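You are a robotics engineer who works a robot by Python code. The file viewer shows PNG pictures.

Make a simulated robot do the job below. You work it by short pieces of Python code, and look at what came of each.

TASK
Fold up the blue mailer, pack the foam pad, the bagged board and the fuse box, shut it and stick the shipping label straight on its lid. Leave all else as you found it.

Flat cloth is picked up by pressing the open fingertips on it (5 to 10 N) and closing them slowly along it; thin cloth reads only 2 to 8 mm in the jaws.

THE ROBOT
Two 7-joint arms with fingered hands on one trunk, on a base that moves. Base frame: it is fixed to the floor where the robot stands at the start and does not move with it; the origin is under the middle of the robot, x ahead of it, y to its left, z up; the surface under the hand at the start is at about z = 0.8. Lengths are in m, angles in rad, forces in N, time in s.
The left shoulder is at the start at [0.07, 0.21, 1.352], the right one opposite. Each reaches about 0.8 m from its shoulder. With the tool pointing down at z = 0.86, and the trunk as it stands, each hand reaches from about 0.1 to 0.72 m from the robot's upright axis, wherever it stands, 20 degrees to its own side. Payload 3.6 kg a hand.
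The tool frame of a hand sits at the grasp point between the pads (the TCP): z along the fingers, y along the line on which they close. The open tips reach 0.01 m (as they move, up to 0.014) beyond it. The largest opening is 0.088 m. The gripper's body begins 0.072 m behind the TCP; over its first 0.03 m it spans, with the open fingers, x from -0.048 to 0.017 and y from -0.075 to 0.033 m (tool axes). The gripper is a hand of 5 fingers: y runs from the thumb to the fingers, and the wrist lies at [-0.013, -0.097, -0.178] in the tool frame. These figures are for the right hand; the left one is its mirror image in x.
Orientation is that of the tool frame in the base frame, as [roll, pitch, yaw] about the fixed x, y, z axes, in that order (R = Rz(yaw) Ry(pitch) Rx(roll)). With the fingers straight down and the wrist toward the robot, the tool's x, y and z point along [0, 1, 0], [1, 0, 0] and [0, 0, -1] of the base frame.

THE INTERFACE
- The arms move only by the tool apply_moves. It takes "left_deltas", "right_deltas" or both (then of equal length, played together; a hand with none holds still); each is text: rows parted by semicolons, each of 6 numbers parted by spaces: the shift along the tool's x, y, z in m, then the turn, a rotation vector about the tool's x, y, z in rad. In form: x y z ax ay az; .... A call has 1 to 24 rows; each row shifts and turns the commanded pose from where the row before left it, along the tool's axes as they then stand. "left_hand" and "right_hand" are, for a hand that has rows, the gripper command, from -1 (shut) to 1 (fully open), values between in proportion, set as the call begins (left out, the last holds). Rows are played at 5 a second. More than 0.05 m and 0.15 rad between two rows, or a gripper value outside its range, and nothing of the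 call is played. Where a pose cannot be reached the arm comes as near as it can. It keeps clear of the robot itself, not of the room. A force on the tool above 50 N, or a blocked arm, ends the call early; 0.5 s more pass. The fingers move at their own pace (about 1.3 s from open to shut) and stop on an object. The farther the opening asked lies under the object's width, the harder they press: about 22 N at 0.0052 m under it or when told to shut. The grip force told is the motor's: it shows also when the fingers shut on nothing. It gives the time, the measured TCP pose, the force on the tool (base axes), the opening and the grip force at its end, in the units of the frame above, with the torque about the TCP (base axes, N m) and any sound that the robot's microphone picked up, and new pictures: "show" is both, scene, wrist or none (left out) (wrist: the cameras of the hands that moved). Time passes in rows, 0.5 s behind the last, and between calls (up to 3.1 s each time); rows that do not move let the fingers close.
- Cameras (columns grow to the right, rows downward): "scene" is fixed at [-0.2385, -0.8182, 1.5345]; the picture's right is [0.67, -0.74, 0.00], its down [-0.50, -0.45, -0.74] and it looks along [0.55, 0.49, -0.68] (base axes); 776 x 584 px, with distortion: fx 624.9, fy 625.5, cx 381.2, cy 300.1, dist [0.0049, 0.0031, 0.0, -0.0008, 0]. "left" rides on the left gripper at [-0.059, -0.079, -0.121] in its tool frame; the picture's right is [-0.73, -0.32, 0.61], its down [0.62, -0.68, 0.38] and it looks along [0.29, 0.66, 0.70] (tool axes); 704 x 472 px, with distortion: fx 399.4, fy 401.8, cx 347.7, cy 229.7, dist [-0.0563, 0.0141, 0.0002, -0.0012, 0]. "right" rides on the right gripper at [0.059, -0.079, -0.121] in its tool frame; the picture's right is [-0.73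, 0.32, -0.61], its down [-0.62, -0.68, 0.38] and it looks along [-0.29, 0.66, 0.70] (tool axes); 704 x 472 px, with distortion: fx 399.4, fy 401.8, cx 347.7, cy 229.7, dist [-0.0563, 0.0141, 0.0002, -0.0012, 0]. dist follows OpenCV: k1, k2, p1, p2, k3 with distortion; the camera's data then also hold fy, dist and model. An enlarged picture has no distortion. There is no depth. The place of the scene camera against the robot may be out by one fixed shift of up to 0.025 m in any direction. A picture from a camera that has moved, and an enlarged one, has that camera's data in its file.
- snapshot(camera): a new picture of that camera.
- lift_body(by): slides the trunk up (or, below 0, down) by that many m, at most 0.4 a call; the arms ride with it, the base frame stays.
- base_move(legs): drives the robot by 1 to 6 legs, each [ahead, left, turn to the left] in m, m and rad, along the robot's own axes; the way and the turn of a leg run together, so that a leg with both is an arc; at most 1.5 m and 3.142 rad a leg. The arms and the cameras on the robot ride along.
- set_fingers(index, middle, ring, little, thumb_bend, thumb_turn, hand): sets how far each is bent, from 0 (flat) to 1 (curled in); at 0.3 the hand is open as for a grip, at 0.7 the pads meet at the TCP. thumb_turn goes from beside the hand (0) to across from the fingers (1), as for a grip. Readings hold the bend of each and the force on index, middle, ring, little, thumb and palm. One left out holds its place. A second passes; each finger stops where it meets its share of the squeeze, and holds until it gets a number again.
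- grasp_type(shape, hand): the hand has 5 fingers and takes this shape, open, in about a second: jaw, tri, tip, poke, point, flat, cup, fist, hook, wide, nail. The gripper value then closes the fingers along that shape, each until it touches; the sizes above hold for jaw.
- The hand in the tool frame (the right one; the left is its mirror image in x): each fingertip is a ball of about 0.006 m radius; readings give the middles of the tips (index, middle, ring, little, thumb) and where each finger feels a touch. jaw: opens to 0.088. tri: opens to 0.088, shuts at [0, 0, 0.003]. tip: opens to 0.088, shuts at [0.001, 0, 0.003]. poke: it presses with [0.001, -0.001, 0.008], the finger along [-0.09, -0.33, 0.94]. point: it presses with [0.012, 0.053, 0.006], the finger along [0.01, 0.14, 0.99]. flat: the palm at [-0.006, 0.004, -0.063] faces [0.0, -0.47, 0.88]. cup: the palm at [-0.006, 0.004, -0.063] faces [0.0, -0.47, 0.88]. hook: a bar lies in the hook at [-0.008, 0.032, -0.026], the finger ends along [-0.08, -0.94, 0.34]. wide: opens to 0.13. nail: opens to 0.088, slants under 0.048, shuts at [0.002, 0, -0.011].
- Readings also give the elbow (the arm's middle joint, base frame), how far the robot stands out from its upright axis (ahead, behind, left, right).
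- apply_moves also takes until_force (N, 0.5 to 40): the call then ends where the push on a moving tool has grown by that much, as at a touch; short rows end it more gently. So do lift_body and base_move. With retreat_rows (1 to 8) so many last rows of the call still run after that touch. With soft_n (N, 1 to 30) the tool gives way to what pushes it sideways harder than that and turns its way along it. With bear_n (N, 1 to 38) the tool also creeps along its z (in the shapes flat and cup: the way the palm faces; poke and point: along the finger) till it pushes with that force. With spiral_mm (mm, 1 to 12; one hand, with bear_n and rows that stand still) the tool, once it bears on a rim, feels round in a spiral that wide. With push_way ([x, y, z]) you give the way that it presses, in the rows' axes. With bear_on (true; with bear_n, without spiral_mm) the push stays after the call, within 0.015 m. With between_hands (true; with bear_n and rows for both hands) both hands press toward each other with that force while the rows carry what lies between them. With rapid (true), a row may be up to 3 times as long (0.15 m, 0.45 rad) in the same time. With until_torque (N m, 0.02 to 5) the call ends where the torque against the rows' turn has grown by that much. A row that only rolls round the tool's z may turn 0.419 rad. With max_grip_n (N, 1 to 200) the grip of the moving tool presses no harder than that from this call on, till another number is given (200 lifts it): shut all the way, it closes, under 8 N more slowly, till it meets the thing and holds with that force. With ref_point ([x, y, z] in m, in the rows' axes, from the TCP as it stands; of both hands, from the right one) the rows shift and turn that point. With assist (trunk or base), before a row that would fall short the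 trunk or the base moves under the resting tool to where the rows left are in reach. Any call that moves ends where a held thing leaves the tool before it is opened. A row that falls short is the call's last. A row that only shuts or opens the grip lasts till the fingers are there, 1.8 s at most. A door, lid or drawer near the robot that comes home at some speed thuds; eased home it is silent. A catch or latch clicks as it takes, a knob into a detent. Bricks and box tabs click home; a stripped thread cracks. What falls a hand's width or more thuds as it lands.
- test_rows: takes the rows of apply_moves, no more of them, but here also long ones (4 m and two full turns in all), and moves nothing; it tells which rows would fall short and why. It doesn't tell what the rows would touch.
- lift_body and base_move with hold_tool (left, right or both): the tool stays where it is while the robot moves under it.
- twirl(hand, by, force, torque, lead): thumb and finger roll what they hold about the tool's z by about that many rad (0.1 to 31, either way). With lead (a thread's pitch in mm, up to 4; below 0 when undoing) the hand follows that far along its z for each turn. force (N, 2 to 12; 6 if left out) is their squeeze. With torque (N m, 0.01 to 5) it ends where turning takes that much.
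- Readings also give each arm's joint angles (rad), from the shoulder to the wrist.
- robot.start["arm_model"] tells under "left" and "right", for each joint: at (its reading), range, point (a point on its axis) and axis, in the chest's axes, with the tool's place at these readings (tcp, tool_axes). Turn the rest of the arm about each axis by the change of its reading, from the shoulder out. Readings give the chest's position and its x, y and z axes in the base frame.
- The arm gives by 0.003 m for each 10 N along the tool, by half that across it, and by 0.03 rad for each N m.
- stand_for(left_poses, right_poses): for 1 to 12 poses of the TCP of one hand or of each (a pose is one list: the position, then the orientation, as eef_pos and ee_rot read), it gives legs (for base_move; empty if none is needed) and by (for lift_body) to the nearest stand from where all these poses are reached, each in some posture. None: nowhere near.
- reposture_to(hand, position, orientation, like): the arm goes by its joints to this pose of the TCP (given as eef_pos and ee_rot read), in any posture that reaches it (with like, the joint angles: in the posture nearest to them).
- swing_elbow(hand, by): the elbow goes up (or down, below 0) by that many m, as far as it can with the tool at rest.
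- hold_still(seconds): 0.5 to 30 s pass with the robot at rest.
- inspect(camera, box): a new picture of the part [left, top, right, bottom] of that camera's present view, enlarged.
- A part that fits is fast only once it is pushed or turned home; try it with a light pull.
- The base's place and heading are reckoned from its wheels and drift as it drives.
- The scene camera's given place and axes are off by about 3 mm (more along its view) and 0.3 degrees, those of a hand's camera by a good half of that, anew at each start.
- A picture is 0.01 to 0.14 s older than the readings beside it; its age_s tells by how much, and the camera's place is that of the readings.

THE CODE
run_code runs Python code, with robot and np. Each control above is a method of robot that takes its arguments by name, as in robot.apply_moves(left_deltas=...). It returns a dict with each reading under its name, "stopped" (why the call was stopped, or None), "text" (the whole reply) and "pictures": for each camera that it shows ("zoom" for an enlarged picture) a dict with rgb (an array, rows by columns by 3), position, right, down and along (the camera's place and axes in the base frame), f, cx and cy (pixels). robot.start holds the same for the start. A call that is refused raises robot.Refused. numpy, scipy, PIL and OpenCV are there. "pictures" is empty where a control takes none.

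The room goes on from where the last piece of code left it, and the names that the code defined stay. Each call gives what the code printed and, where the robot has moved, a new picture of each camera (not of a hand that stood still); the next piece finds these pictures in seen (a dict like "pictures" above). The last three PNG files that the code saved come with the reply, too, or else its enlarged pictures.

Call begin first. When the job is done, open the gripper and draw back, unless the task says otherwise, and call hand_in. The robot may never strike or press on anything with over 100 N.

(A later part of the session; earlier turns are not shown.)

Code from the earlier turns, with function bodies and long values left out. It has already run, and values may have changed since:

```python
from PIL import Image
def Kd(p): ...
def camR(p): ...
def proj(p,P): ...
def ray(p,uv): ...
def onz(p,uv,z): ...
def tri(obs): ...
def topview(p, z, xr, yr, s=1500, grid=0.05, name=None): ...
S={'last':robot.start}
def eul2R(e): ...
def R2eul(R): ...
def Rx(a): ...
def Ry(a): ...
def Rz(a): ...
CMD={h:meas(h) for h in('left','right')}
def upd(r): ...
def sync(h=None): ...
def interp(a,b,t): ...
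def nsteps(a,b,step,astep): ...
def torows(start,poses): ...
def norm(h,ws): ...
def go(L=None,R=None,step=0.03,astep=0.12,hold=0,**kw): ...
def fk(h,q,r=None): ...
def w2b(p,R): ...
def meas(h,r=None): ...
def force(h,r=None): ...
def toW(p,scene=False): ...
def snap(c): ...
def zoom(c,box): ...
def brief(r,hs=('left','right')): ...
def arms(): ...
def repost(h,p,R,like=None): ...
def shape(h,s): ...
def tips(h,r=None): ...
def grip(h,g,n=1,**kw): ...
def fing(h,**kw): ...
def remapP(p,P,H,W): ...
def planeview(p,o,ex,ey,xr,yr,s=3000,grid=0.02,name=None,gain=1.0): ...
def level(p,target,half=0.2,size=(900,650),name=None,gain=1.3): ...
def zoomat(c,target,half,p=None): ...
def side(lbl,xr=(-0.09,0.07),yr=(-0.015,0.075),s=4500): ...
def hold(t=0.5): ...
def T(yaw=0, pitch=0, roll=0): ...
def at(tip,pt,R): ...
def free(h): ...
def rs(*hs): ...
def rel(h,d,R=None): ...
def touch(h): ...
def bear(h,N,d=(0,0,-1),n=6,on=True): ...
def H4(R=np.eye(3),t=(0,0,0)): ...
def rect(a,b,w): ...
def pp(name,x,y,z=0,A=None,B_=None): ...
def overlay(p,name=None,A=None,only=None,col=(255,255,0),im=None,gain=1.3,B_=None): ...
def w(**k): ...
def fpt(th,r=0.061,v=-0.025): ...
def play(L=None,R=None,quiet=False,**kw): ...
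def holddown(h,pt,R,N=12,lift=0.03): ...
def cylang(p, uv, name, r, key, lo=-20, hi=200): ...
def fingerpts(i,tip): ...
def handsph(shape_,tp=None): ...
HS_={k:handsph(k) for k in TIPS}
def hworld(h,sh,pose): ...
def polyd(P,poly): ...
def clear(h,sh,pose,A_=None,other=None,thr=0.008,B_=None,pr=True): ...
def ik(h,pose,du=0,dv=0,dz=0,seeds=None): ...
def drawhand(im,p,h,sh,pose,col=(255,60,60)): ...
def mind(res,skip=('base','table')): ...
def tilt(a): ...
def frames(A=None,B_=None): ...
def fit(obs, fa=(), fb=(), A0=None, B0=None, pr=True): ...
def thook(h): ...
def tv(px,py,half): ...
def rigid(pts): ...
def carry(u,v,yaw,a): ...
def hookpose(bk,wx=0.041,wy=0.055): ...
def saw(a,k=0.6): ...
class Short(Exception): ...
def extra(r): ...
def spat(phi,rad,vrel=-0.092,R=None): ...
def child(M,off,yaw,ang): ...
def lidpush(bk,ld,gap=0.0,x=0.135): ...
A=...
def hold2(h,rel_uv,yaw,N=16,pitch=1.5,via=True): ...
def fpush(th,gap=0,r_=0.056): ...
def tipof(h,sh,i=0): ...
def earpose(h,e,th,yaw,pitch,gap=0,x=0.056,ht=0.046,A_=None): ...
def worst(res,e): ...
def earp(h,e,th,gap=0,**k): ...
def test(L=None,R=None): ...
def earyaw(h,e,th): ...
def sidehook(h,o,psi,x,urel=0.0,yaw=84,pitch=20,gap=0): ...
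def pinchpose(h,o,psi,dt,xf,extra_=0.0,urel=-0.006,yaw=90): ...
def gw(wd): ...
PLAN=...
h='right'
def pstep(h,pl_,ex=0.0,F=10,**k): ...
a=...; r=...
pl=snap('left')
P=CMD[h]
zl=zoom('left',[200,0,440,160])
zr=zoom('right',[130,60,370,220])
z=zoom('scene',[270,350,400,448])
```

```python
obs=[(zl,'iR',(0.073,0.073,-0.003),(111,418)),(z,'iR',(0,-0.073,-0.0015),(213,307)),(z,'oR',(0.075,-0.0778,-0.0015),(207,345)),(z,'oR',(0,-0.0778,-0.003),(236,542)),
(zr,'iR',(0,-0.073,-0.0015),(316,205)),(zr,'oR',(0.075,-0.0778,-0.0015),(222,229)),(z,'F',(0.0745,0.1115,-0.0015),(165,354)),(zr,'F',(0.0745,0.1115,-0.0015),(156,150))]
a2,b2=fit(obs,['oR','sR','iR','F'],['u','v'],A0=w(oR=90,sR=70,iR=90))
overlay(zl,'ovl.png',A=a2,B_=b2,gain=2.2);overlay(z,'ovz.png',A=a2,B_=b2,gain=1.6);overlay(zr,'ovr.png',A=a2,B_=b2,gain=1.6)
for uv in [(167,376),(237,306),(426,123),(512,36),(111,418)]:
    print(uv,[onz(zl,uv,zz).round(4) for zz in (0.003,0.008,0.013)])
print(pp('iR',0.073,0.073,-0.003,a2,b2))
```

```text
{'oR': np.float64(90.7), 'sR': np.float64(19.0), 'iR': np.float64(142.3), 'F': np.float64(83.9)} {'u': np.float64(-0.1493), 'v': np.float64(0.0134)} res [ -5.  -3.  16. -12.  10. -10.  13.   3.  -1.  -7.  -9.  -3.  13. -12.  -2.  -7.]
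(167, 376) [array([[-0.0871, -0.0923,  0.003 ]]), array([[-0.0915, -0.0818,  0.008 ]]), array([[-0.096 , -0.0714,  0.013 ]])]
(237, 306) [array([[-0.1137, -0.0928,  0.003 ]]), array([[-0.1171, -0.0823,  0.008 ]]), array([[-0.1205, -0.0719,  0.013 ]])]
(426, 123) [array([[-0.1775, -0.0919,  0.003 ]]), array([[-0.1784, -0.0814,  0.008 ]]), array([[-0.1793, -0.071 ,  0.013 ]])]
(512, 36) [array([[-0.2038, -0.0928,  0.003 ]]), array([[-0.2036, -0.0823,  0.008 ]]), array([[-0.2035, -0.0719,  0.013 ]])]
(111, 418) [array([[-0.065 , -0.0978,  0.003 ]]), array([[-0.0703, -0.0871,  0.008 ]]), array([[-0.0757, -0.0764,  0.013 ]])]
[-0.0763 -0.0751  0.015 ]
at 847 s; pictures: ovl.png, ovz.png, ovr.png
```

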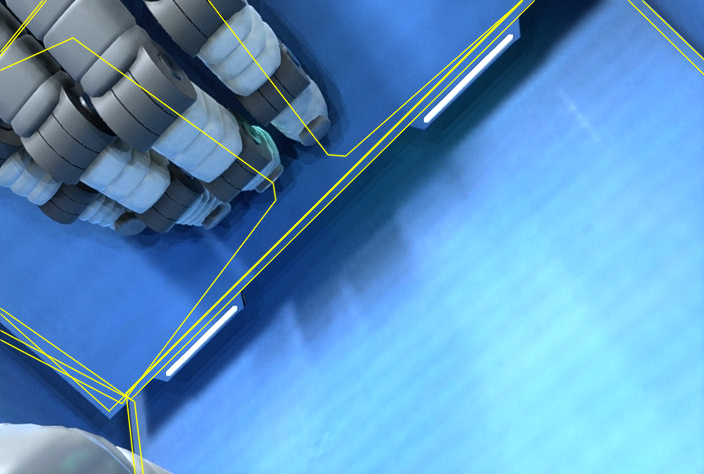

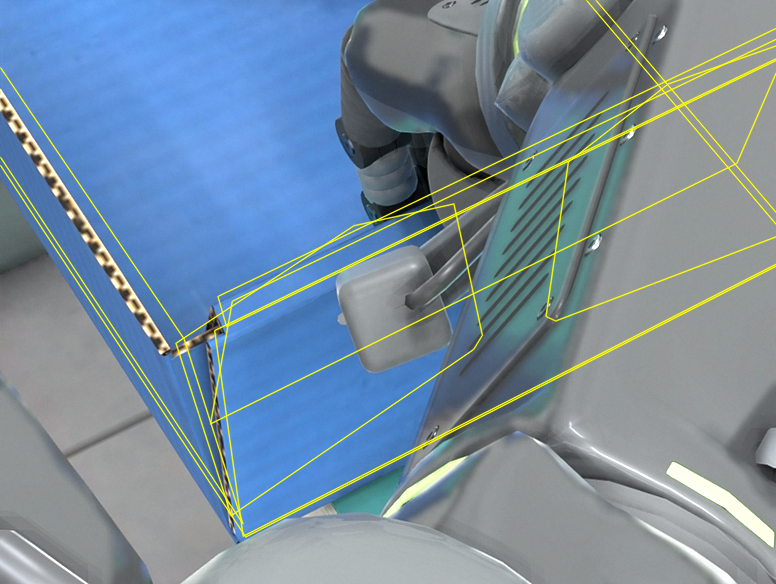

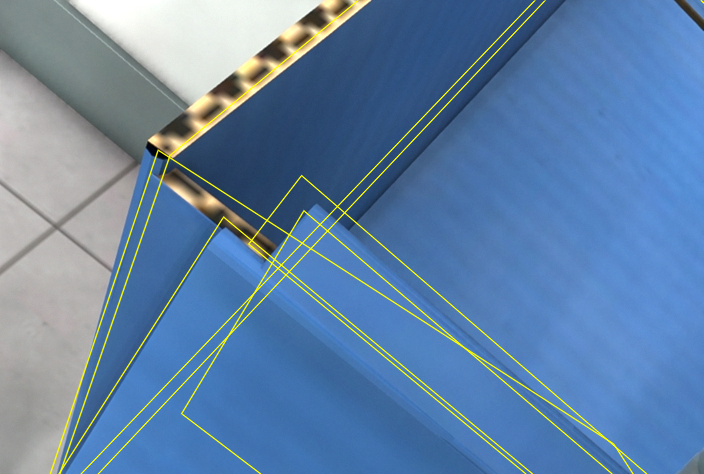

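```python
ps=snap('scene');pl=snap('left');pr=snap('right')
z2=zoom('scene',[290,130,470,265]);z3=zoom('scene',[330,270,470,375])
overlay(z2,'a.png',A=w(Bk=86),gain=1.5,only=['Bk','lid','tuck','wL','wR','eBL'])
overlay(pr,'b.png',A=w(Bk=86,F=84),gain=1.8,only=['F','Bk','lid','tuck','wL','wR','eBL','eFL','base'])
overlay(pl,'c.png',A=w(Bk=86,F=84),gain=1.5,only=['F','Bk','lid','tuck','wL','wR','eBL','eFL','base'])
```

```text
at 851 s; pictures: a.png, b.png, c.png
```

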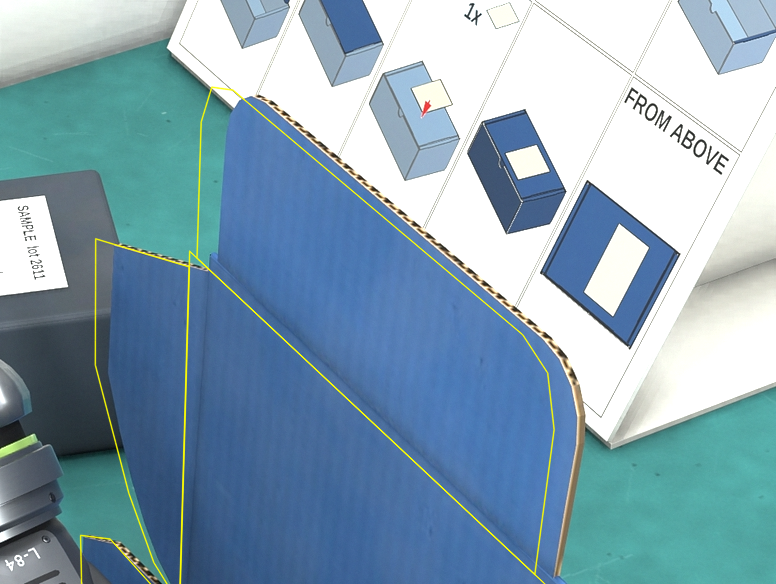

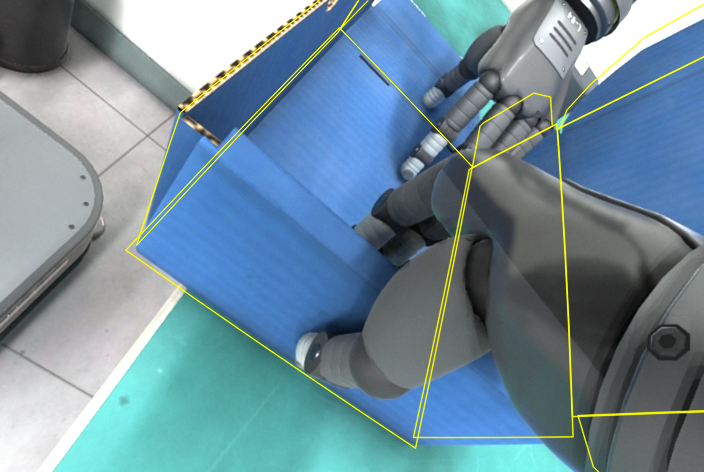

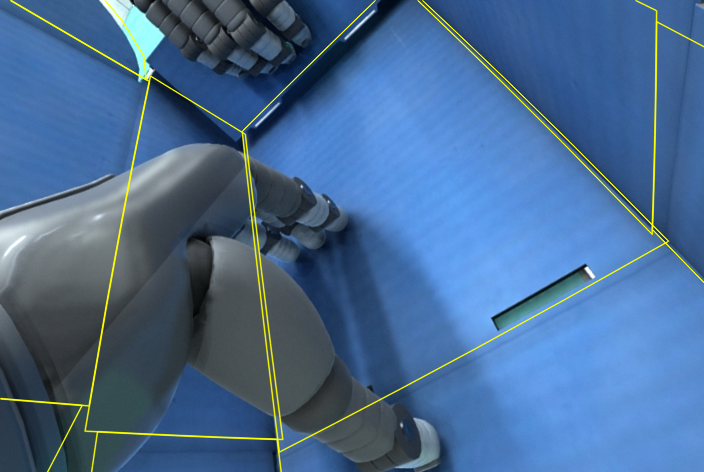

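```python
A.update(oR=90,sR=30,iR=130,F=83,Bk=84)
for sh in HS_:
    C,r_,nm=HS_[sh];print(sh)
    for n_ in ['index1','index2','index3','middle1','middle2','middle3','thumb1','thumb2','thumb3']:
        i=[k for k in range(len(nm)) if nm[k]==n_];print('  ',n_,C[i[0]].round(3),C[i[-1]].round(3),r_[i].max().round(4))
print(S['last']['text'])
```

```text
jaw
   index1 [ 0.008  0.029 -0.07 ] [ 0.006  0.046 -0.034] 0.009
   index2 [ 0.006  0.046 -0.034] [ 0.005  0.049 -0.012] 0.0075
   index3 [ 0.005  0.049 -0.012] [0.004 0.049 0.002] 0.0062
   middle1 [-0.008  0.03  -0.071] [-0.008  0.055 -0.035] 0.009
   middle2 [-0.008  0.055 -0.035] [-0.008  0.056 -0.011] 0.0075
   middle3 [-0.008  0.056 -0.011] [-0.009  0.05   0.002] 0.0062
   thumb1 [ 0.006 -0.02  -0.08 ] [ 0.    -0.035 -0.047] 0.015
   thumb2 [ 0.    -0.035 -0.047] [ 0.    -0.045 -0.018] 0.009
   thumb3 [ 0.    -0.045 -0.018] [ 0.    -0.05   0.001] 0.0075
shut
   index1 [ 0.008  0.029 -0.07 ] [ 0.006  0.017 -0.031] 0.009
   index2 [ 0.006  0.017 -0.031] [ 0.006  0.01  -0.011] 0.0075
   index3 [ 0.006  0.01  -0.011] [0.005 0.006 0.003] 0.0062
   middle1 [-0.008  0.03  -0.071] [-0.009  0.03  -0.027] 0.009
   middle2 [-0.009  0.03  -0.027] [-0.009  0.018 -0.006] 0.0075
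   middle3 [-0.009  0.018 -0.006] [-0.009  0.006  0.003] 0.0062
   thumb1 [ 0.006 -0.02  -0.08 ] [ 0.    -0.028 -0.046] 0.015
   thumb2 [ 0.    -0.028 -0.046] [ 0.    -0.016 -0.016] 0.009
   thumb3 [ 0.    -0.016 -0.016] [ 0.    -0.007  0.003] 0.0075
half
   index1 [ 0.008  0.029 -0.07 ] [ 0.006  0.036 -0.031] 0.009
   index2 [ 0.006  0.036 -0.031] [ 0.006  0.032 -0.01 ] 0.0075
   index3 [ 0.006  0.032 -0.01 ] [0.005 0.026 0.003] 0.0062
   middle1 [-0.008  0.03  -0.071] [-0.009  0.045 -0.03 ] 0.009
   middle2 [-0.009  0.045 -0.03 ] [-0.009  0.037 -0.007] 0.0075
   middle3 [-0.009  0.037 -0.007] [-0.009  0.026  0.003] 0.0062
   thumb1 [ 0.006 -0.02  -0.08 ] [ 0.    -0.032 -0.046] 0.015
   thumb2 [ 0.    -0.032 -0.046] [ 0.    -0.031 -0.016] 0.009
   thumb3 [ 0.    -0.031 -0.016] [ 0.    -0.026  0.003] 0.0075
wide
   index1 [ 0.008  0.029 -0.07 ] [ 0.006  0.06  -0.045] 0.009
   index2 [ 0.006  0.06  -0.045] [ 0.005  0.069 -0.025] 0.0075
   index3 [ 0.005  0.069 -0.025] [ 0.005  0.069 -0.011] 0.0062
   middle1 [-0.008  0.03  -0.071] [-0.008  0.066 -0.046] 0.009
   middle2 [-0.008  0.066 -0.046] [-0.008  0.07  -0.022] 0.0075
   middle3 [-0.008  0.07  -0.022] [-0.008  0.065 -0.008] 0.0062
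   thumb1 [ 0.006 -0.02  -0.08 ] [ 0.    -0.035 -0.048] 0.015
   thumb2 [ 0.    -0.035 -0.048] [ 0.    -0.054 -0.024] 0.009
   thumb3 [ 0.    -0.054 -0.024] [-0.    -0.07  -0.012] 0.0075
flat
   index1 [ 0.008  0.029 -0.07 ] [ 0.009  0.064 -0.051] 0.009
   index2 [ 0.009  0.064 -0.051] [ 0.009  0.077 -0.034] 0.0075
   index3 [ 0.009  0.077 -0.034] [ 0.01   0.081 -0.02 ] 0.0062
   middle1 [-0.008  0.03  -0.071] [-0.008  0.067 -0.048] 0.009
   middle2 [-0.008  0.067 -0.048] [-0.009  0.083 -0.029] 0.0075
   middle3 [-0.009  0.083 -0.029] [-0.009  0.09  -0.016] 0.0062
   thumb1 [ 0.006 -0.02  -0.08 ] [ 0.025  0.008 -0.062] 0.015
   thumb2 [ 0.025  0.008 -0.062] [ 0.032  0.032 -0.048] 0.009
   thumb3 [ 0.032  0.032 -0.048] [ 0.034  0.047 -0.04 ] 0.0075
point
   index1 [ 0.008  0.029 -0.07 ] [ 0.009  0.046 -0.034] 0.009
   index2 [ 0.009  0.046 -0.034] [ 0.01   0.05  -0.013] 0.0075
   index3 [ 0.01   0.05  -0.013] [0.01  0.05  0.001] 0.0062
   middle1 [-0.008  0.03  -0.071] [-0.008  0.021 -0.028] 0.009
   middle2 [-0.008  0.021 -0.028] [-0.008 -0.002 -0.033] 0.0075
   middle3 [-0.008 -0.002 -0.033] [-0.008 -0.006 -0.047] 0.0062
   thumb1 [ 0.006 -0.02  -0.08 ] [ 0.02  -0.002 -0.052] 0.015
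   thumb2 [ 0.02  -0.002 -0.052] [ 0.018  0.014 -0.028] 0.009
   thumb3 [ 0.018  0.014 -0.028] [ 0.015  0.026 -0.021] 0.0075
poke
   index1 [ 0.008  0.029 -0.07 ] [ 0.005  0.014 -0.032] 0.009
   index2 [ 0.005  0.014 -0.032] [ 0.003  0.005 -0.011] 0.0075
   index3 [ 0.003  0.005 -0.011] [0.002 0.    0.002] 0.0062
   middle1 [-0.008  0.03  -0.071] [-0.007  0.029 -0.027] 0.009
   middle2 [-0.007  0.029 -0.027] [-0.007  0.005 -0.026] 0.0075
   middle3 [-0.007  0.005 -0.026] [-0.007 -0.003 -0.039] 0.0062
   thumb1 [ 0.006 -0.02  -0.08 ] [ 0.005 -0.033 -0.046] 0.015
   thumb2 [ 0.005 -0.033 -0.046] [ 0.009 -0.009 -0.024] 0.009
   thumb3 [ 0.009 -0.009 -0.024] [ 0.005 -0.002 -0.034] 0.0075
thook
   index1 [ 0.008  0.029 -0.07 ] [ 0.007  0.021 -0.031] 0.009
   index2 [ 0.007  0.021 -0.031] [ 0.006 -0.    -0.035] 0.0075
   index3 [ 0.006 -0.    -0.035] [ 0.006 -0.004 -0.049] 0.0062
   middle1 [-0.008  0.03  -0.071] [-0.007  0.029 -0.027] 0.009
   middle2 [-0.007  0.029 -0.027] [-0.007  0.005 -0.026] 0.0075
   middle3 [-0.007  0.005 -0.026] [-0.007 -0.003 -0.039] 0.0062
   thumb1 [ 0.006 -0.02  -0.08 ] [ 0.    -0.04  -0.047] 0.015
   thumb2 [ 0.    -0.04  -0.047] [ 0.    -0.044 -0.02 ] 0.009
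   thumb3 [ 0.    -0.044 -0.02 ] [-0.    -0.026 -0.012] 0.0075
time_s: 845.0
left_eef_pos: [0.2013, -0.2495, 0.8116]
left_ee_rot: [3.111, -0.005, -0.183]
left_wrist_force: [-1.1, 2.1, 16.9]
left_mean force: [-0.79, 0.75, 16.1]
left_still pressing with: 16
left_wrist_torque: [0.09, -0.02, 0.02]
left_grip_width: 0.078
left_gripper_force: 0.1
left_shape: jaw
left_bend: [0.31, 0.3, 0.3, 0.32, 0.38, 0.97]
left_finger forces: [0.1, 7.8, 0.1, 0.1, 8.0, 0.0]
left_fingertips: [[-0.0051, 0.0475, 0.0025], [0.0082, 0.0487, 0.0026], [0.0227, 0.0518, -0.0002], [0.0358, 0.0474, -0.0158], [0.0004, -0.0498, 0.0]]
left_touch: [-, [0.008, 0.0511, 0.0092], -, -, [-0.0025, -0.0553, 0.0061]]
left_joint angles: [0.639, 0.623, -1.306, 1.368, 1.543, -0.688, -1.108]
left_elbow: [0.0883, 0.0652, 1.1245]
right_eef_pos: [0.1287, -0.4222, 0.8339]
right_ee_rot: [3.141, -0.004, 2.872]
right_wrist_force: [-0.2, -1.3, 0.6]
right_mean force: [0.93, -0.92, 0.03]
right_wrist_torque: [0.04, 0.0, 0.01]
right_grip_width: 0.0251
right_gripper_force: 13.8
right_shape: jaw
right_bend: [0.6, 0.59, 0.59, 0.61, 0.6, 1.0]
right_finger forces: [6.1, 1.9, 0.7, 0.0, 10.8, 0.1]
right_fingertips: [[0.0045, 0.0177, 0.0036], [-0.0087, 0.0195, 0.0022], [-0.023, 0.0172, 0.0001], [-0.0355, 0.018, -0.0098], [-0.0013, -0.0175, 0.0026]]
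right_touch: [[0.0035, 0.0149, 0.0035], [-0.0084, 0.0148, 0.0037], [-0.0233, 0.0143, 0.0018], -, [-0.001, -0.0138, 0.0023]]
right_joint angles: [0.593, 0.658, -1.223, 1.52, 1.405, -0.822, -1.028]
right_elbow: [-0.1245, -0.6503, 1.1201]
right joints allow a turn about the tool's z of: [2.269, -2.618]
trunk travel left (down, up): [-0.87, 0.07]
robot x, y, heading: [-0.2412, -0.226, -0.272]
stands out: [0.483, 0.267, 0.44, 0.452]
chest position: [-0.2348, -0.2279, 1.3333]
chest axes: [[0.963, -0.2696, -0.0009], [0.2696, 0.963, 0.0005], [0.0007, -0.0007, 1.0]]
stops so far: 1
at 851 s; pictures: none, as the robot has not moved
```

```python
for pl_ in [(88,150,0.044,0.05),(84,130,0.04,0.05)]:
    P,a,wd,pt=pinchpose(h,*pl_,extra_=0.006)
    go(R=P,step=0.01,astep=0.08,right_hand=gw(wd),max_grip_n=200)
grip(h,1.0,3)
go(R=(np.array([-0.156,-0.125,0.125]),T(90,30)),step=0.015,until_force=5)
r=fing(h,index=1.0,middle=0.45,ring=0.45,little=0.3,thumb_bend=0.55);r=hold(1.0)
print(r['right_fingertips'],r['right_bend'])
p=snap('right');pl=snap('left');z=zoom('scene',[270,330,410,435])
Image.fromarray(np.clip(z['rgb']*1.6,0,255).astype(np.uint8)).save('z.png')
Image.fromarray(np.clip(pl['rgb']*1.6,0,255).astype(np.uint8)).save('l.png')
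```

```text
R p [-0.1578 -0.088   0.0386] err [-1.8  1.7  0.3] 0.2deg F [-0.6  0.9  0.6] w 0.0435 ff [0.1, 0.4, 0.6, 0.0, 0.0, 0.0]
R p [-0.1551 -0.0881  0.0484] err [ 0.9 -0.1 -0.4] 0.2deg F [0.  0.3 0.4] w 0.0545 ff [0.1, 0.0, 0.1, 0.0, 0.1, 0.0]
R p [-0.155  -0.088   0.0481] err [ 1.  -0.  -0.7] 0.1deg F [-0.5 -0.2  0.7] w 0.0823 ff [0.0, 0.1, 0.1, 0.0, 0.0, 0.0]
R p [-0.1576 -0.1234  0.1261] err [-1.6  1.6  1.1] 0.2deg F [-0.4  0.4  0.1] w 0.0823 ff [0.0, 0.0, 0.0, 0.0, 0.0, 0.0]
[[0.0049, 0.0068, 0.0054], [-0.0091, 0.033, 0.0027], [-0.0233, 0.0348, 0.0003], [-0.0364, 0.0475, -0.015], [0.0054, -0.023, 0.0027]] [0.64, 0.45, 0.45, 0.32, 0.52, 0.97]
at 870 s; pictures: scene, right, z.png, l.png
```

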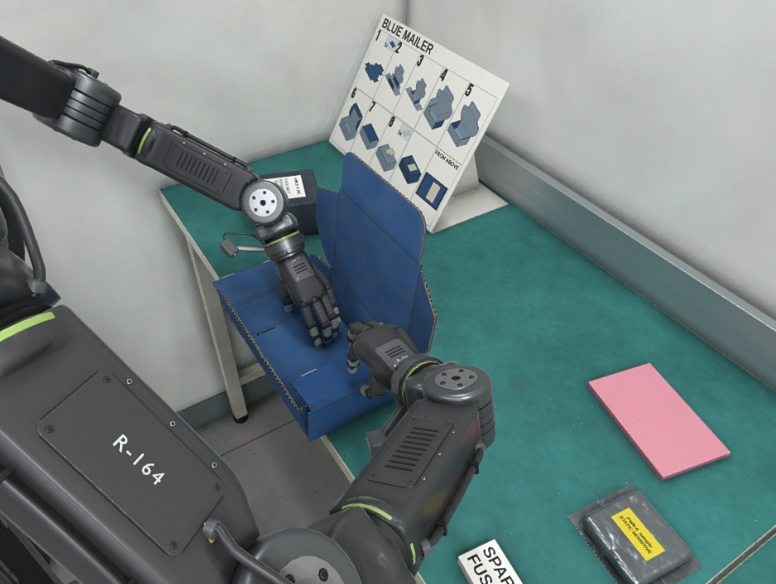

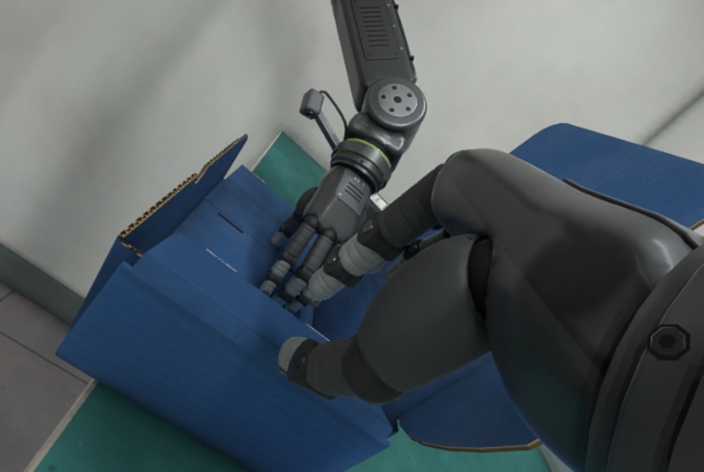

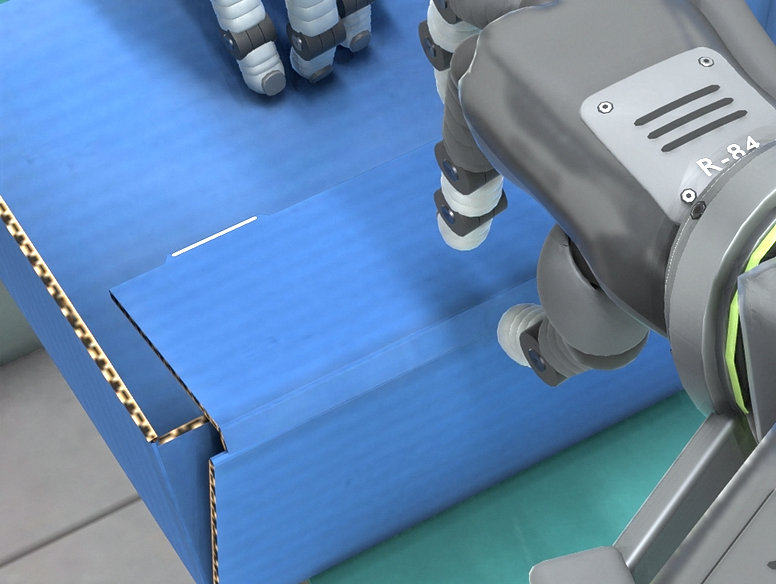

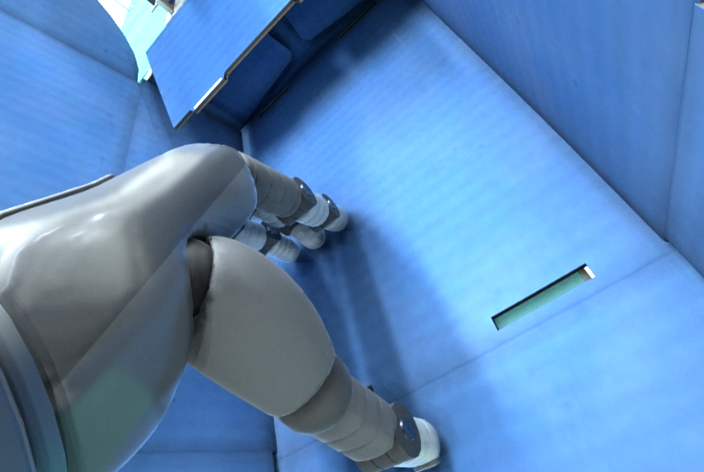

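```python
obs=[(pl,'iR',(0.073,0.073,-0.003),(174,127)),(z,'iR',(0.073,-0.073,-0.003),(111,291)),(z,'iR',(0,-0.073,-0.0015),(221,428)),(z,'oR',(0.075,-0.0778,-0.0015),(213,459)),(z,'F',(0.0745,0.1115,-0.0015),(153,441))]
a2,b2=fit(obs,['oR','sR','iR','F'],[],A0=w(oR=85,sR=30,iR=100))
r=fing(h,index=1.0);r=hold(1.0)
print(r['right_fingertips'],r['right_bend'])
```

```text
{'oR': np.float64(84.0), 'sR': np.float64(12.9), 'iR': np.float64(102.8), 'F': np.float64(81.7)} {} res [ 2.  3. -3. -1. 13. -6.  7. -4.  0.  1.]
[[0.0043, -0.0108, -0.042], [-0.0091, 0.033, 0.0027], [-0.0233, 0.0348, 0.0003], [-0.0364, 0.0475, -0.015], [0.0054, -0.023, 0.0027]] [0.95, 0.45, 0.45, 0.32, 0.54, 0.98]
at 875 s; pictures: scene, right
```

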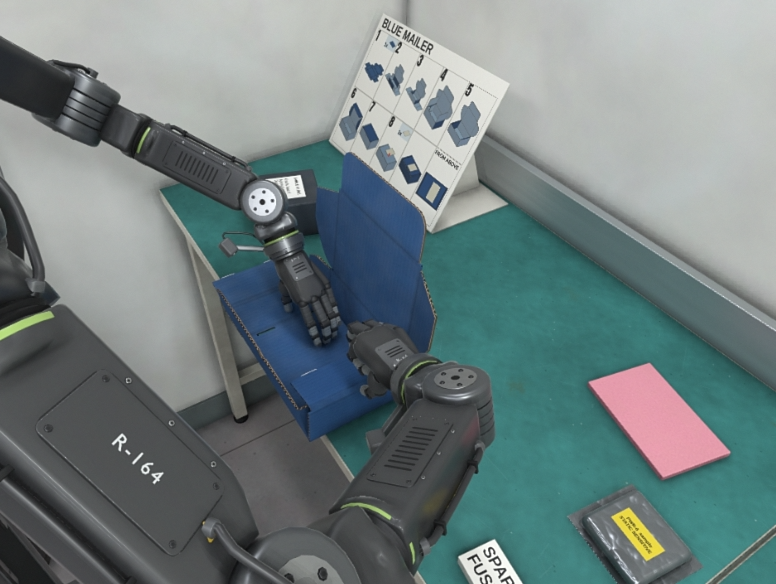

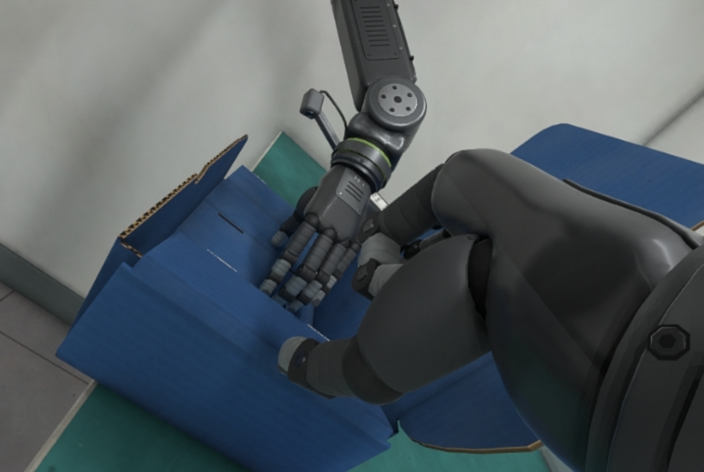

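```python
r=fing(h,thumb_bend=0.66);r=hold(0.6);print(r['right_fingertips'],r['right_bend']);rs(h)
Rp=T(90,15)
th=np.array(r['right_fingertips'][4])
def ppose(v,z,u=-0.152): return at(th,[u,v,z],Rp)
print(ik(h,ppose(-0.111,0.06))[:2])
go(R=[ppose(-0.124,0.105),ppose(-0.124,0.074)],step=0.008,until_force=5)
go(R=ppose(-0.1105,0.070),step=0.003,until_force=5);print(tips(h),touch(h))
go(R=ppose(-0.1105,0.050),step=0.002,until_force=7);print(tips(h),touch(h))
z=zoom('scene',[270,330,410,435]);Image.fromarray(np.clip(z['rgb']*1.6,0,255).astype(np.uint8)).save('z.png')
```

```text
[[0.0044, -0.0041, -0.048], [-0.0091, 0.033, 0.0027], [-0.0233, 0.0348, 0.0003], [-0.0364, 0.0475, -0.015], [0.0052, -0.0118, 0.0029]] [1.0, 0.45, 0.45, 0.32, 0.66, 0.98]
(np.float64(0.0), array([ 0.5 ,  0.71, -1.03,  1.46,  1.8 , -0.87, -1.43]))
R p [-0.1454 -0.1126  0.0801] err [1.4 0.8 0.2] 0.4deg F [ 0.2 -0.1  0.4] w 0.0371 ff [0.1, 0.1, 0.0, 0.0, 0.0, 0.0]
R p [-0.148  -0.0992  0.0748] err [-1.2  0.6 -1.1] 0.4deg F [-0.7 -1.5 -1.2] w 0.0339 ff [0.1, 0.0, 0.0, 0.0, 1.8, 0.0]
[[-0.152  -0.1157  0.1201]
 [-0.1388 -0.0667  0.0807]
 [-0.1246 -0.0656  0.0834]
 [-0.1114 -0.0573  0.1014]
 [-0.1492 -0.1073  0.0729]] right_touch: [-, -, -, -, [0.0008, -0.0025, 0.0026]]
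  STOP: stopped in row 8 (right hand): the force on the tool changed by as much as was asked; the commanded pose now l
R p [-0.1468 -0.101   0.0661] err [0. 0. 0.] 0.0deg F [ 1.  -4.9  2.4] w 0.0339 ff [0.1, 2.3, 0.0, 0.0, 6.8, 0.1]
[[-0.151  -0.1175  0.1114]
 [-0.1372 -0.0692  0.0709]
 [-0.1235 -0.0674  0.0748]
 [-0.1103 -0.0591  0.0928]
 [-0.1474 -0.1055  0.065 ]] right_touch: [-, [-0.009, 0.0283, 0.0073], -, -, [-0.0003, -0.0019, 0.0017]]
at 887 s; pictures: scene, right, z.png
```

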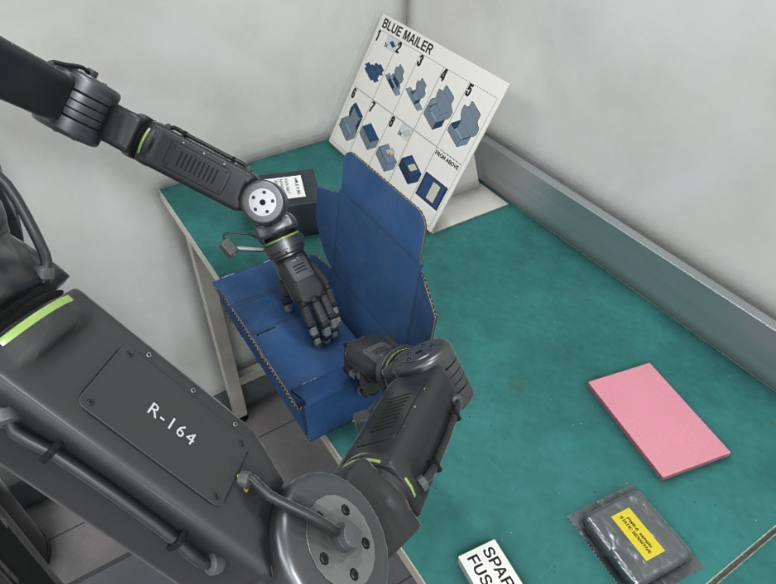

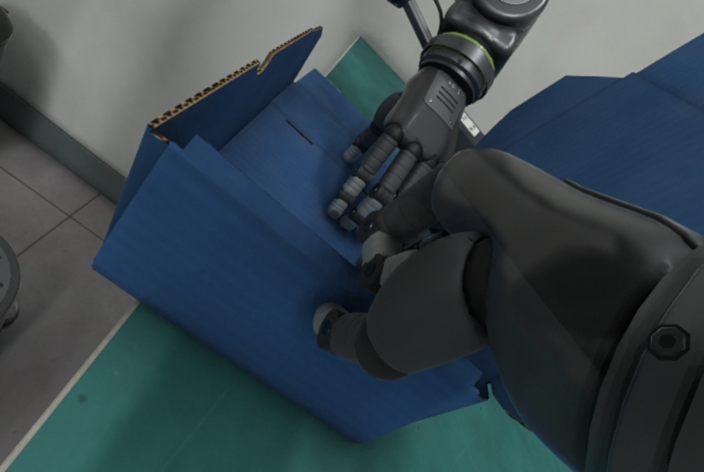

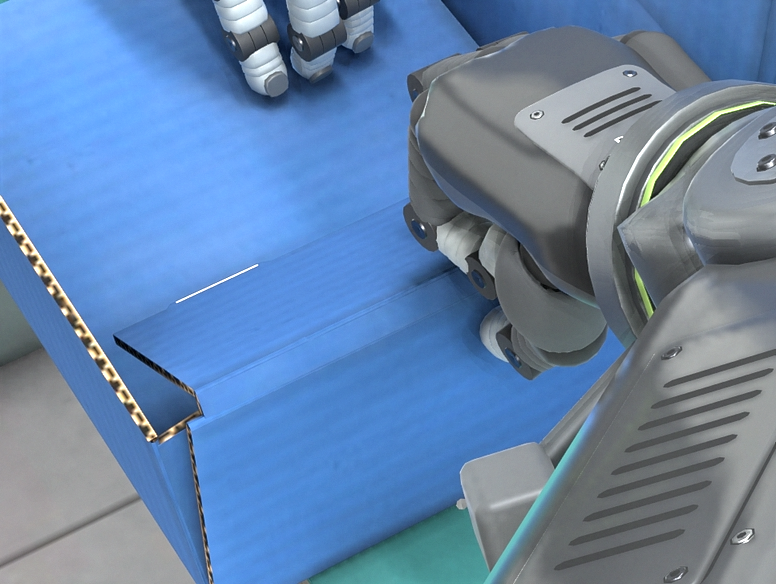

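```python
print(S['last']['right_fingertips'],S['last']['right_bend'])
go(R=rel(h,[0,-0.002,0]),step=0.002)
go(R=rel(h,[0,0,-0.016]),step=0.002,until_force=8);print(tips(h),touch(h))
z=zoom('scene',[270,330,410,435]);Image.fromarray(np.clip(z['rgb']*1.6,0,255).astype(np.uint8)).save('z.png')
```

```text
[[0.0044, -0.0041, -0.048], [-0.0096, 0.032, 0.0036], [-0.0233, 0.0348, 0.0003], [-0.0364, 0.0475, -0.015], [0.0005, -0.0046, -0.0001]] [1.0, 0.46, 0.45, 0.32, 0.65, 1.0]
R p [-0.146  -0.1025  0.0649] err [ 0.8  0.5 -1.2] 0.0deg F [ 1.4 -3.7  2.3] w 0.0338 ff [0.0, 1.8, 0.0, 0.0, 5.6, 0.1]
  STOP: stopped in row 8 (right hand): the force on the tool changed by as much as was asked; the commanded pose now l
R p [-0.1463 -0.1037  0.0575] err [0. 0. 0.] 0.0deg F [ 0.  -4.2  3.1] w 0.0333 ff [0.7, 0.1, 0.5, 0.0, 5.7, 0.1]
[[-0.151  -0.1215  0.1034]
 [-0.1364 -0.0646  0.0667]
 [-0.1229 -0.07    0.0662]
 [-0.1097 -0.0618  0.0842]
 [-0.1469 -0.1068  0.0571]] right_touch: [[0.0071, 0.0128, -0.0236], -, [-0.0234, 0.0297, 0.0033], -, [-0.0004, 0.0011, 0.0012]]
at 893 s; pictures: scene, right, z.png
```

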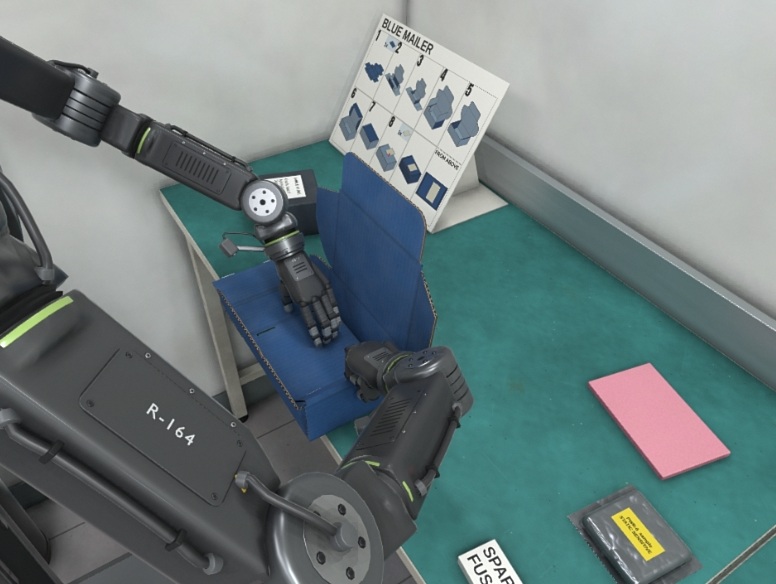

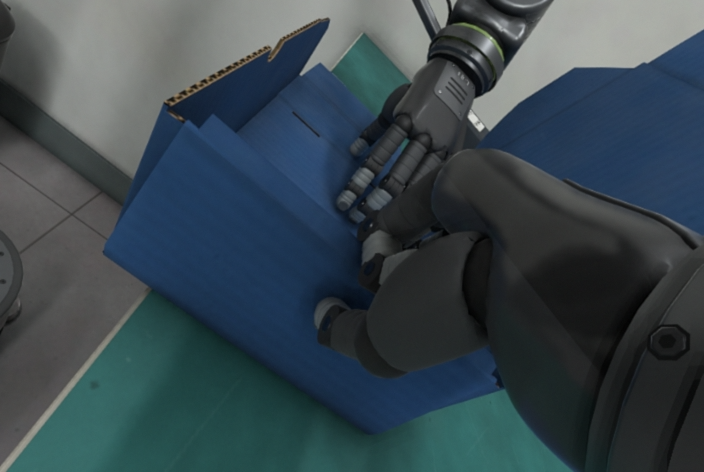

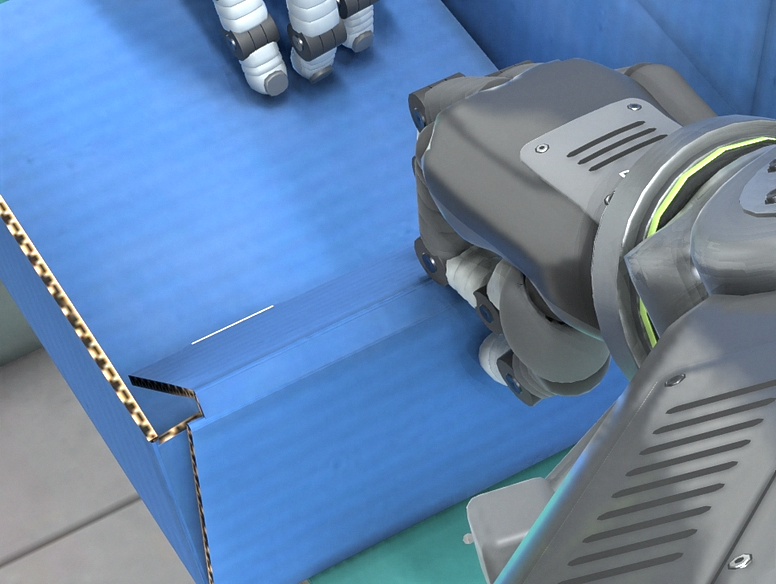

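```python
r=bear(h,20,n=10);print(tips(h),touch(h),r['right_bend'])
z=zoom('scene',[270,330,410,435]);Image.fromarray(np.clip(z['rgb']*1.6,0,255).astype(np.uint8)).save('z.png')
pl=snap('left');Image.fromarray(np.clip(pl['rgb']*1.6,0,255).astype(np.uint8)).save('l.png')
```

```text
R p [-0.1467 -0.0999  0.0556] err [-0.4  3.7 -1.9] 0.3deg F [-2.8 -4.4 21.6] w 0.0336 ff [14.9, 0.4, 0.3, 0.1, 10.6, 0.0]
[[-0.1505 -0.1176  0.1   ]
 [-0.1383 -0.0641  0.0613]
 [-0.1234 -0.0663  0.0643]
 [-0.1103 -0.058   0.0824]
 [-0.1464 -0.1052  0.0544]] right_touch: [[0.0076, 0.0114, -0.0236], [-0.0096, 0.0306, 0.0065], [-0.0227, 0.0305, 0.0029], -, [0.0002, -0.0006, 0.0014]] [1.0, 0.43, 0.45, 0.32, 0.65, 1.0]
at 899 s; pictures: scene, z.png, l.png
```

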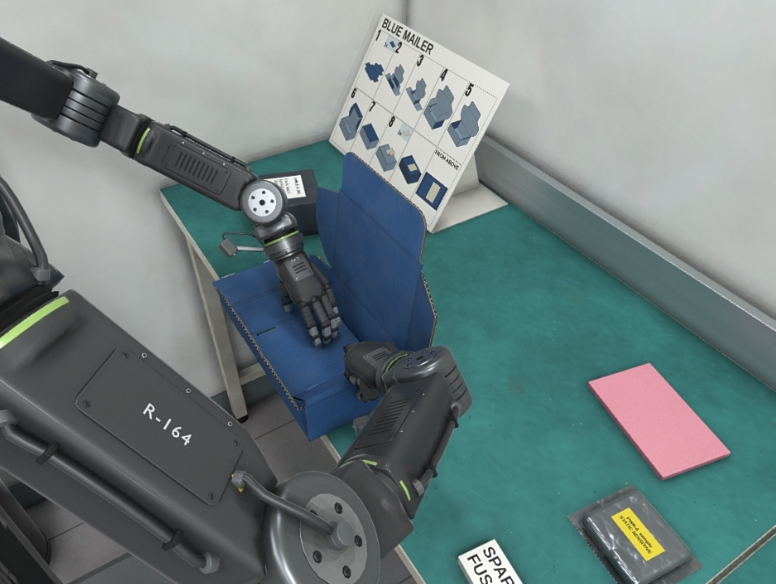

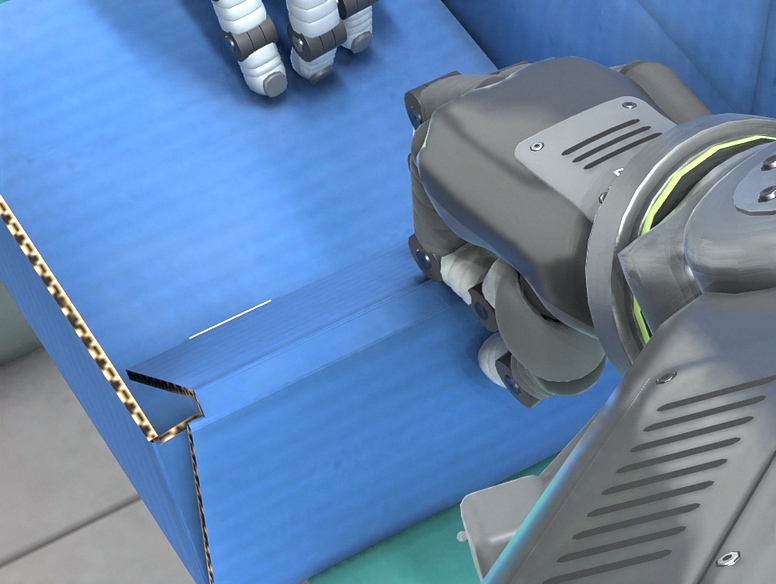

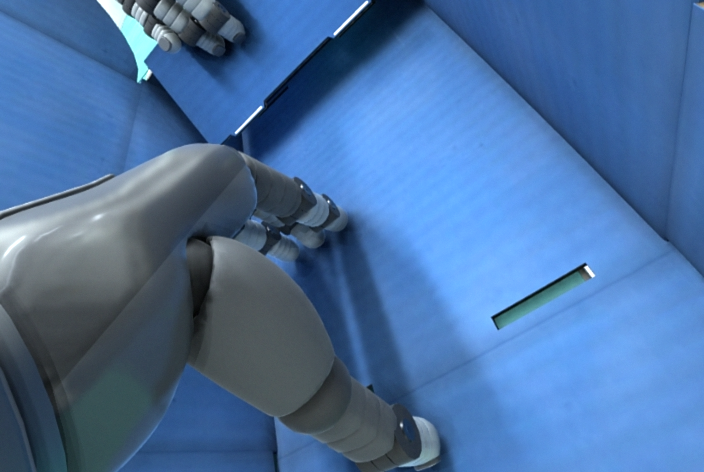

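```python
r=fing(h,middle=0.58,ring=0.58);brief(r,[h]);print(tips(h),touch(h),r['right_bend'])
sync(h)
r=bear(h,30,n=10);print(tips(h),touch(h),r['right_bend'])
z=zoom('scene',[280,375,345,424]);Image.fromarray(np.clip(z['rgb']*1.6,0,255).astype(np.uint8)).save('z.png')
pl=snap('left');Image.fromarray(np.clip(pl['rgb']*1.6,0,255).astype(np.uint8)).save('l.png')
```

```text
R p [-0.1473 -0.1012  0.0555] err [-1.   2.5 -2. ] 0.2deg F [-1.5 -4.6 18.9] w 0.0345 ff [12.9, 0.2, 4.6, 0.0, 11.6, 0.1]
[[-0.1524 -0.1183  0.1014]
 [-0.1373 -0.0783  0.0572]
 [-0.1224 -0.0812  0.0607]
 [-0.1107 -0.0601  0.082 ]
 [-0.147  -0.1064  0.0543]] right_touch: [[0.0072, 0.0124, -0.0243], -, [-0.0243, 0.0173, -0.0004], -, [0.0002, -0.0019, 0.0008]] [1.0, 0.54, 0.57, 0.32, 0.65, 1.0]
R p [-0.1476 -0.1015  0.0551] err [-0.3 -0.4 -0.4] 0.2deg F [-1.5 -6.5 30.2] w 0.0339 ff [25.0, 0.4, 2.6, 0.0, 10.2, 0.1]
[[-0.1534 -0.1181  0.1001]
 [-0.1375 -0.0787  0.0569]
 [-0.1264 -0.0797  0.0603]
 [-0.1111 -0.0601  0.0813]
 [-0.1473 -0.1068  0.0539]] right_touch: [[0.0072, 0.0127, -0.024], [-0.0084, 0.0183, 0.0057], [-0.0225, 0.0184, 0.0022], -, [0.0001, -0.0009, 0.0002]] [1.0, 0.54, 0.56, 0.32, 0.65, 1.0]
at 906 s; pictures: scene, z.png, l.png
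```

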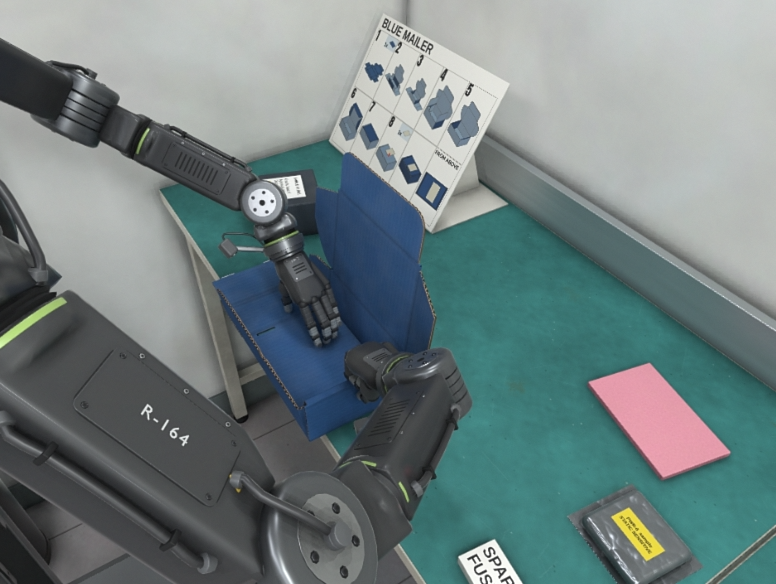

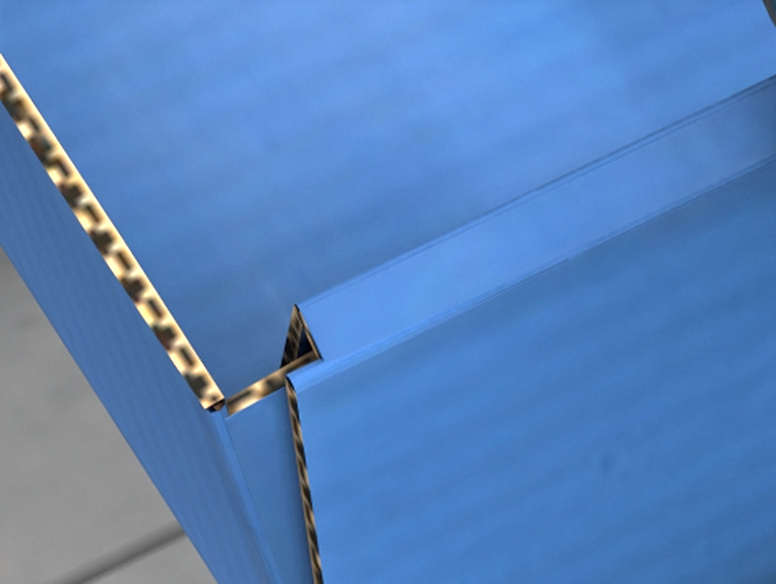

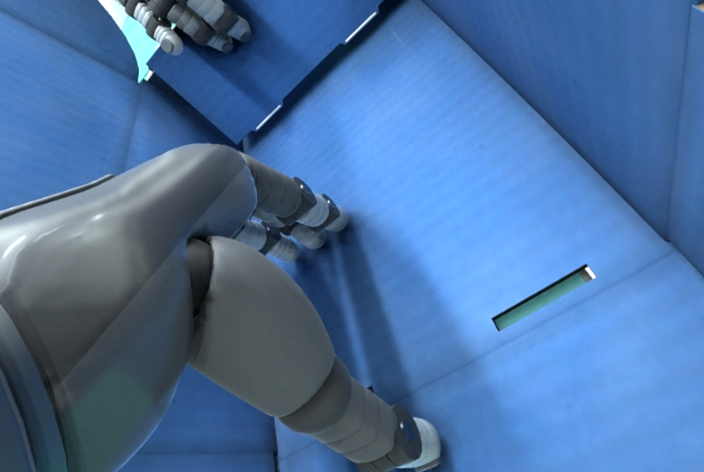

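```python
def stripang(z,a_,b_,P0):
    q=proj(z,[P0,P0+[0,0.001,0],P0+[0,0,0.001]]);J=np.c_[q[1]-q[0],q[2]-q[0]]
    d=np.linalg.solve(J,np.array(b_,float)-a_);return d,np.degrees(np.arctan2(d[0],d[1]))
print(stripang(z,(320,360),(297,305),np.array([-0.223,-0.104,0.078])))
r=fing(h,middle=0.68,ring=0.68);brief(r,[h]);print(tips(h),touch(h),r['right_bend'])
sync(h)
r=bear(h,30,n=10);print(tips(h),touch(h),r['right_bend'])
z=zoom('scene',[280,375,345,424]);Image.fromarray(np.clip(z['rgb']*1.6,0,255).astype(np.uint8)).save('z.png')
zl=zoom('left',[100,0,440,228]);Image.fromarray(np.clip(zl['rgb']*2.0,0,255).astype(np.uint8)).save('l.png')
```

```text
(array([4.5489, 4.5958]), np.float64(44.70621028204739))
R p [-0.1468 -0.0998  0.0544] err [ 0.6  1.3 -1.1] 0.2deg F [-1.3 -2.7 30.6] w 0.0346 ff [18.9, 4.6, 2.8, 0.0, 12.1, 0.0]
[[-0.1513 -0.1187  0.1   ]
 [-0.1358 -0.0808  0.0519]
 [-0.1234 -0.0826  0.0571]
 [-0.1103 -0.0584  0.0806]
 [-0.1467 -0.1047  0.0521]] right_touch: [[0.0074, 0.0108, -0.0232], [-0.011, 0.0153, 0.0081], [-0.0239, 0.0141, 0.0018], -, [-0.0001, -0.0034, 0.0018]] [1.0, 0.55, 0.58, 0.32, 0.65, 1.0]
R p [-0.1468 -0.0998  0.0544] err [0. 0. 0.] 0.0deg F [-1.3 -2.4 30.2] w 0.0346 ff [19.1, 4.5, 2.9, 0.0, 11.6, 0.0]
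[[-0.1513 -0.1187  0.1   ]
 [-0.1358 -0.0808  0.0519]
 [-0.1234 -0.0826  0.0571]
 [-0.1103 -0.0584  0.0806]
 [-0.1467 -0.1047  0.0521]] right_touch: [[0.0062, 0.0109, -0.0233], [-0.0116, 0.0145, 0.0083], [-0.0245, 0.0144, 0.0021], -, [0.0006, -0.0027, 0.0021]] [1.0, 0.56, 0.58, 0.32, 0.65, 1.0]
at 913 s; pictures: scene, z.png, l.png
```

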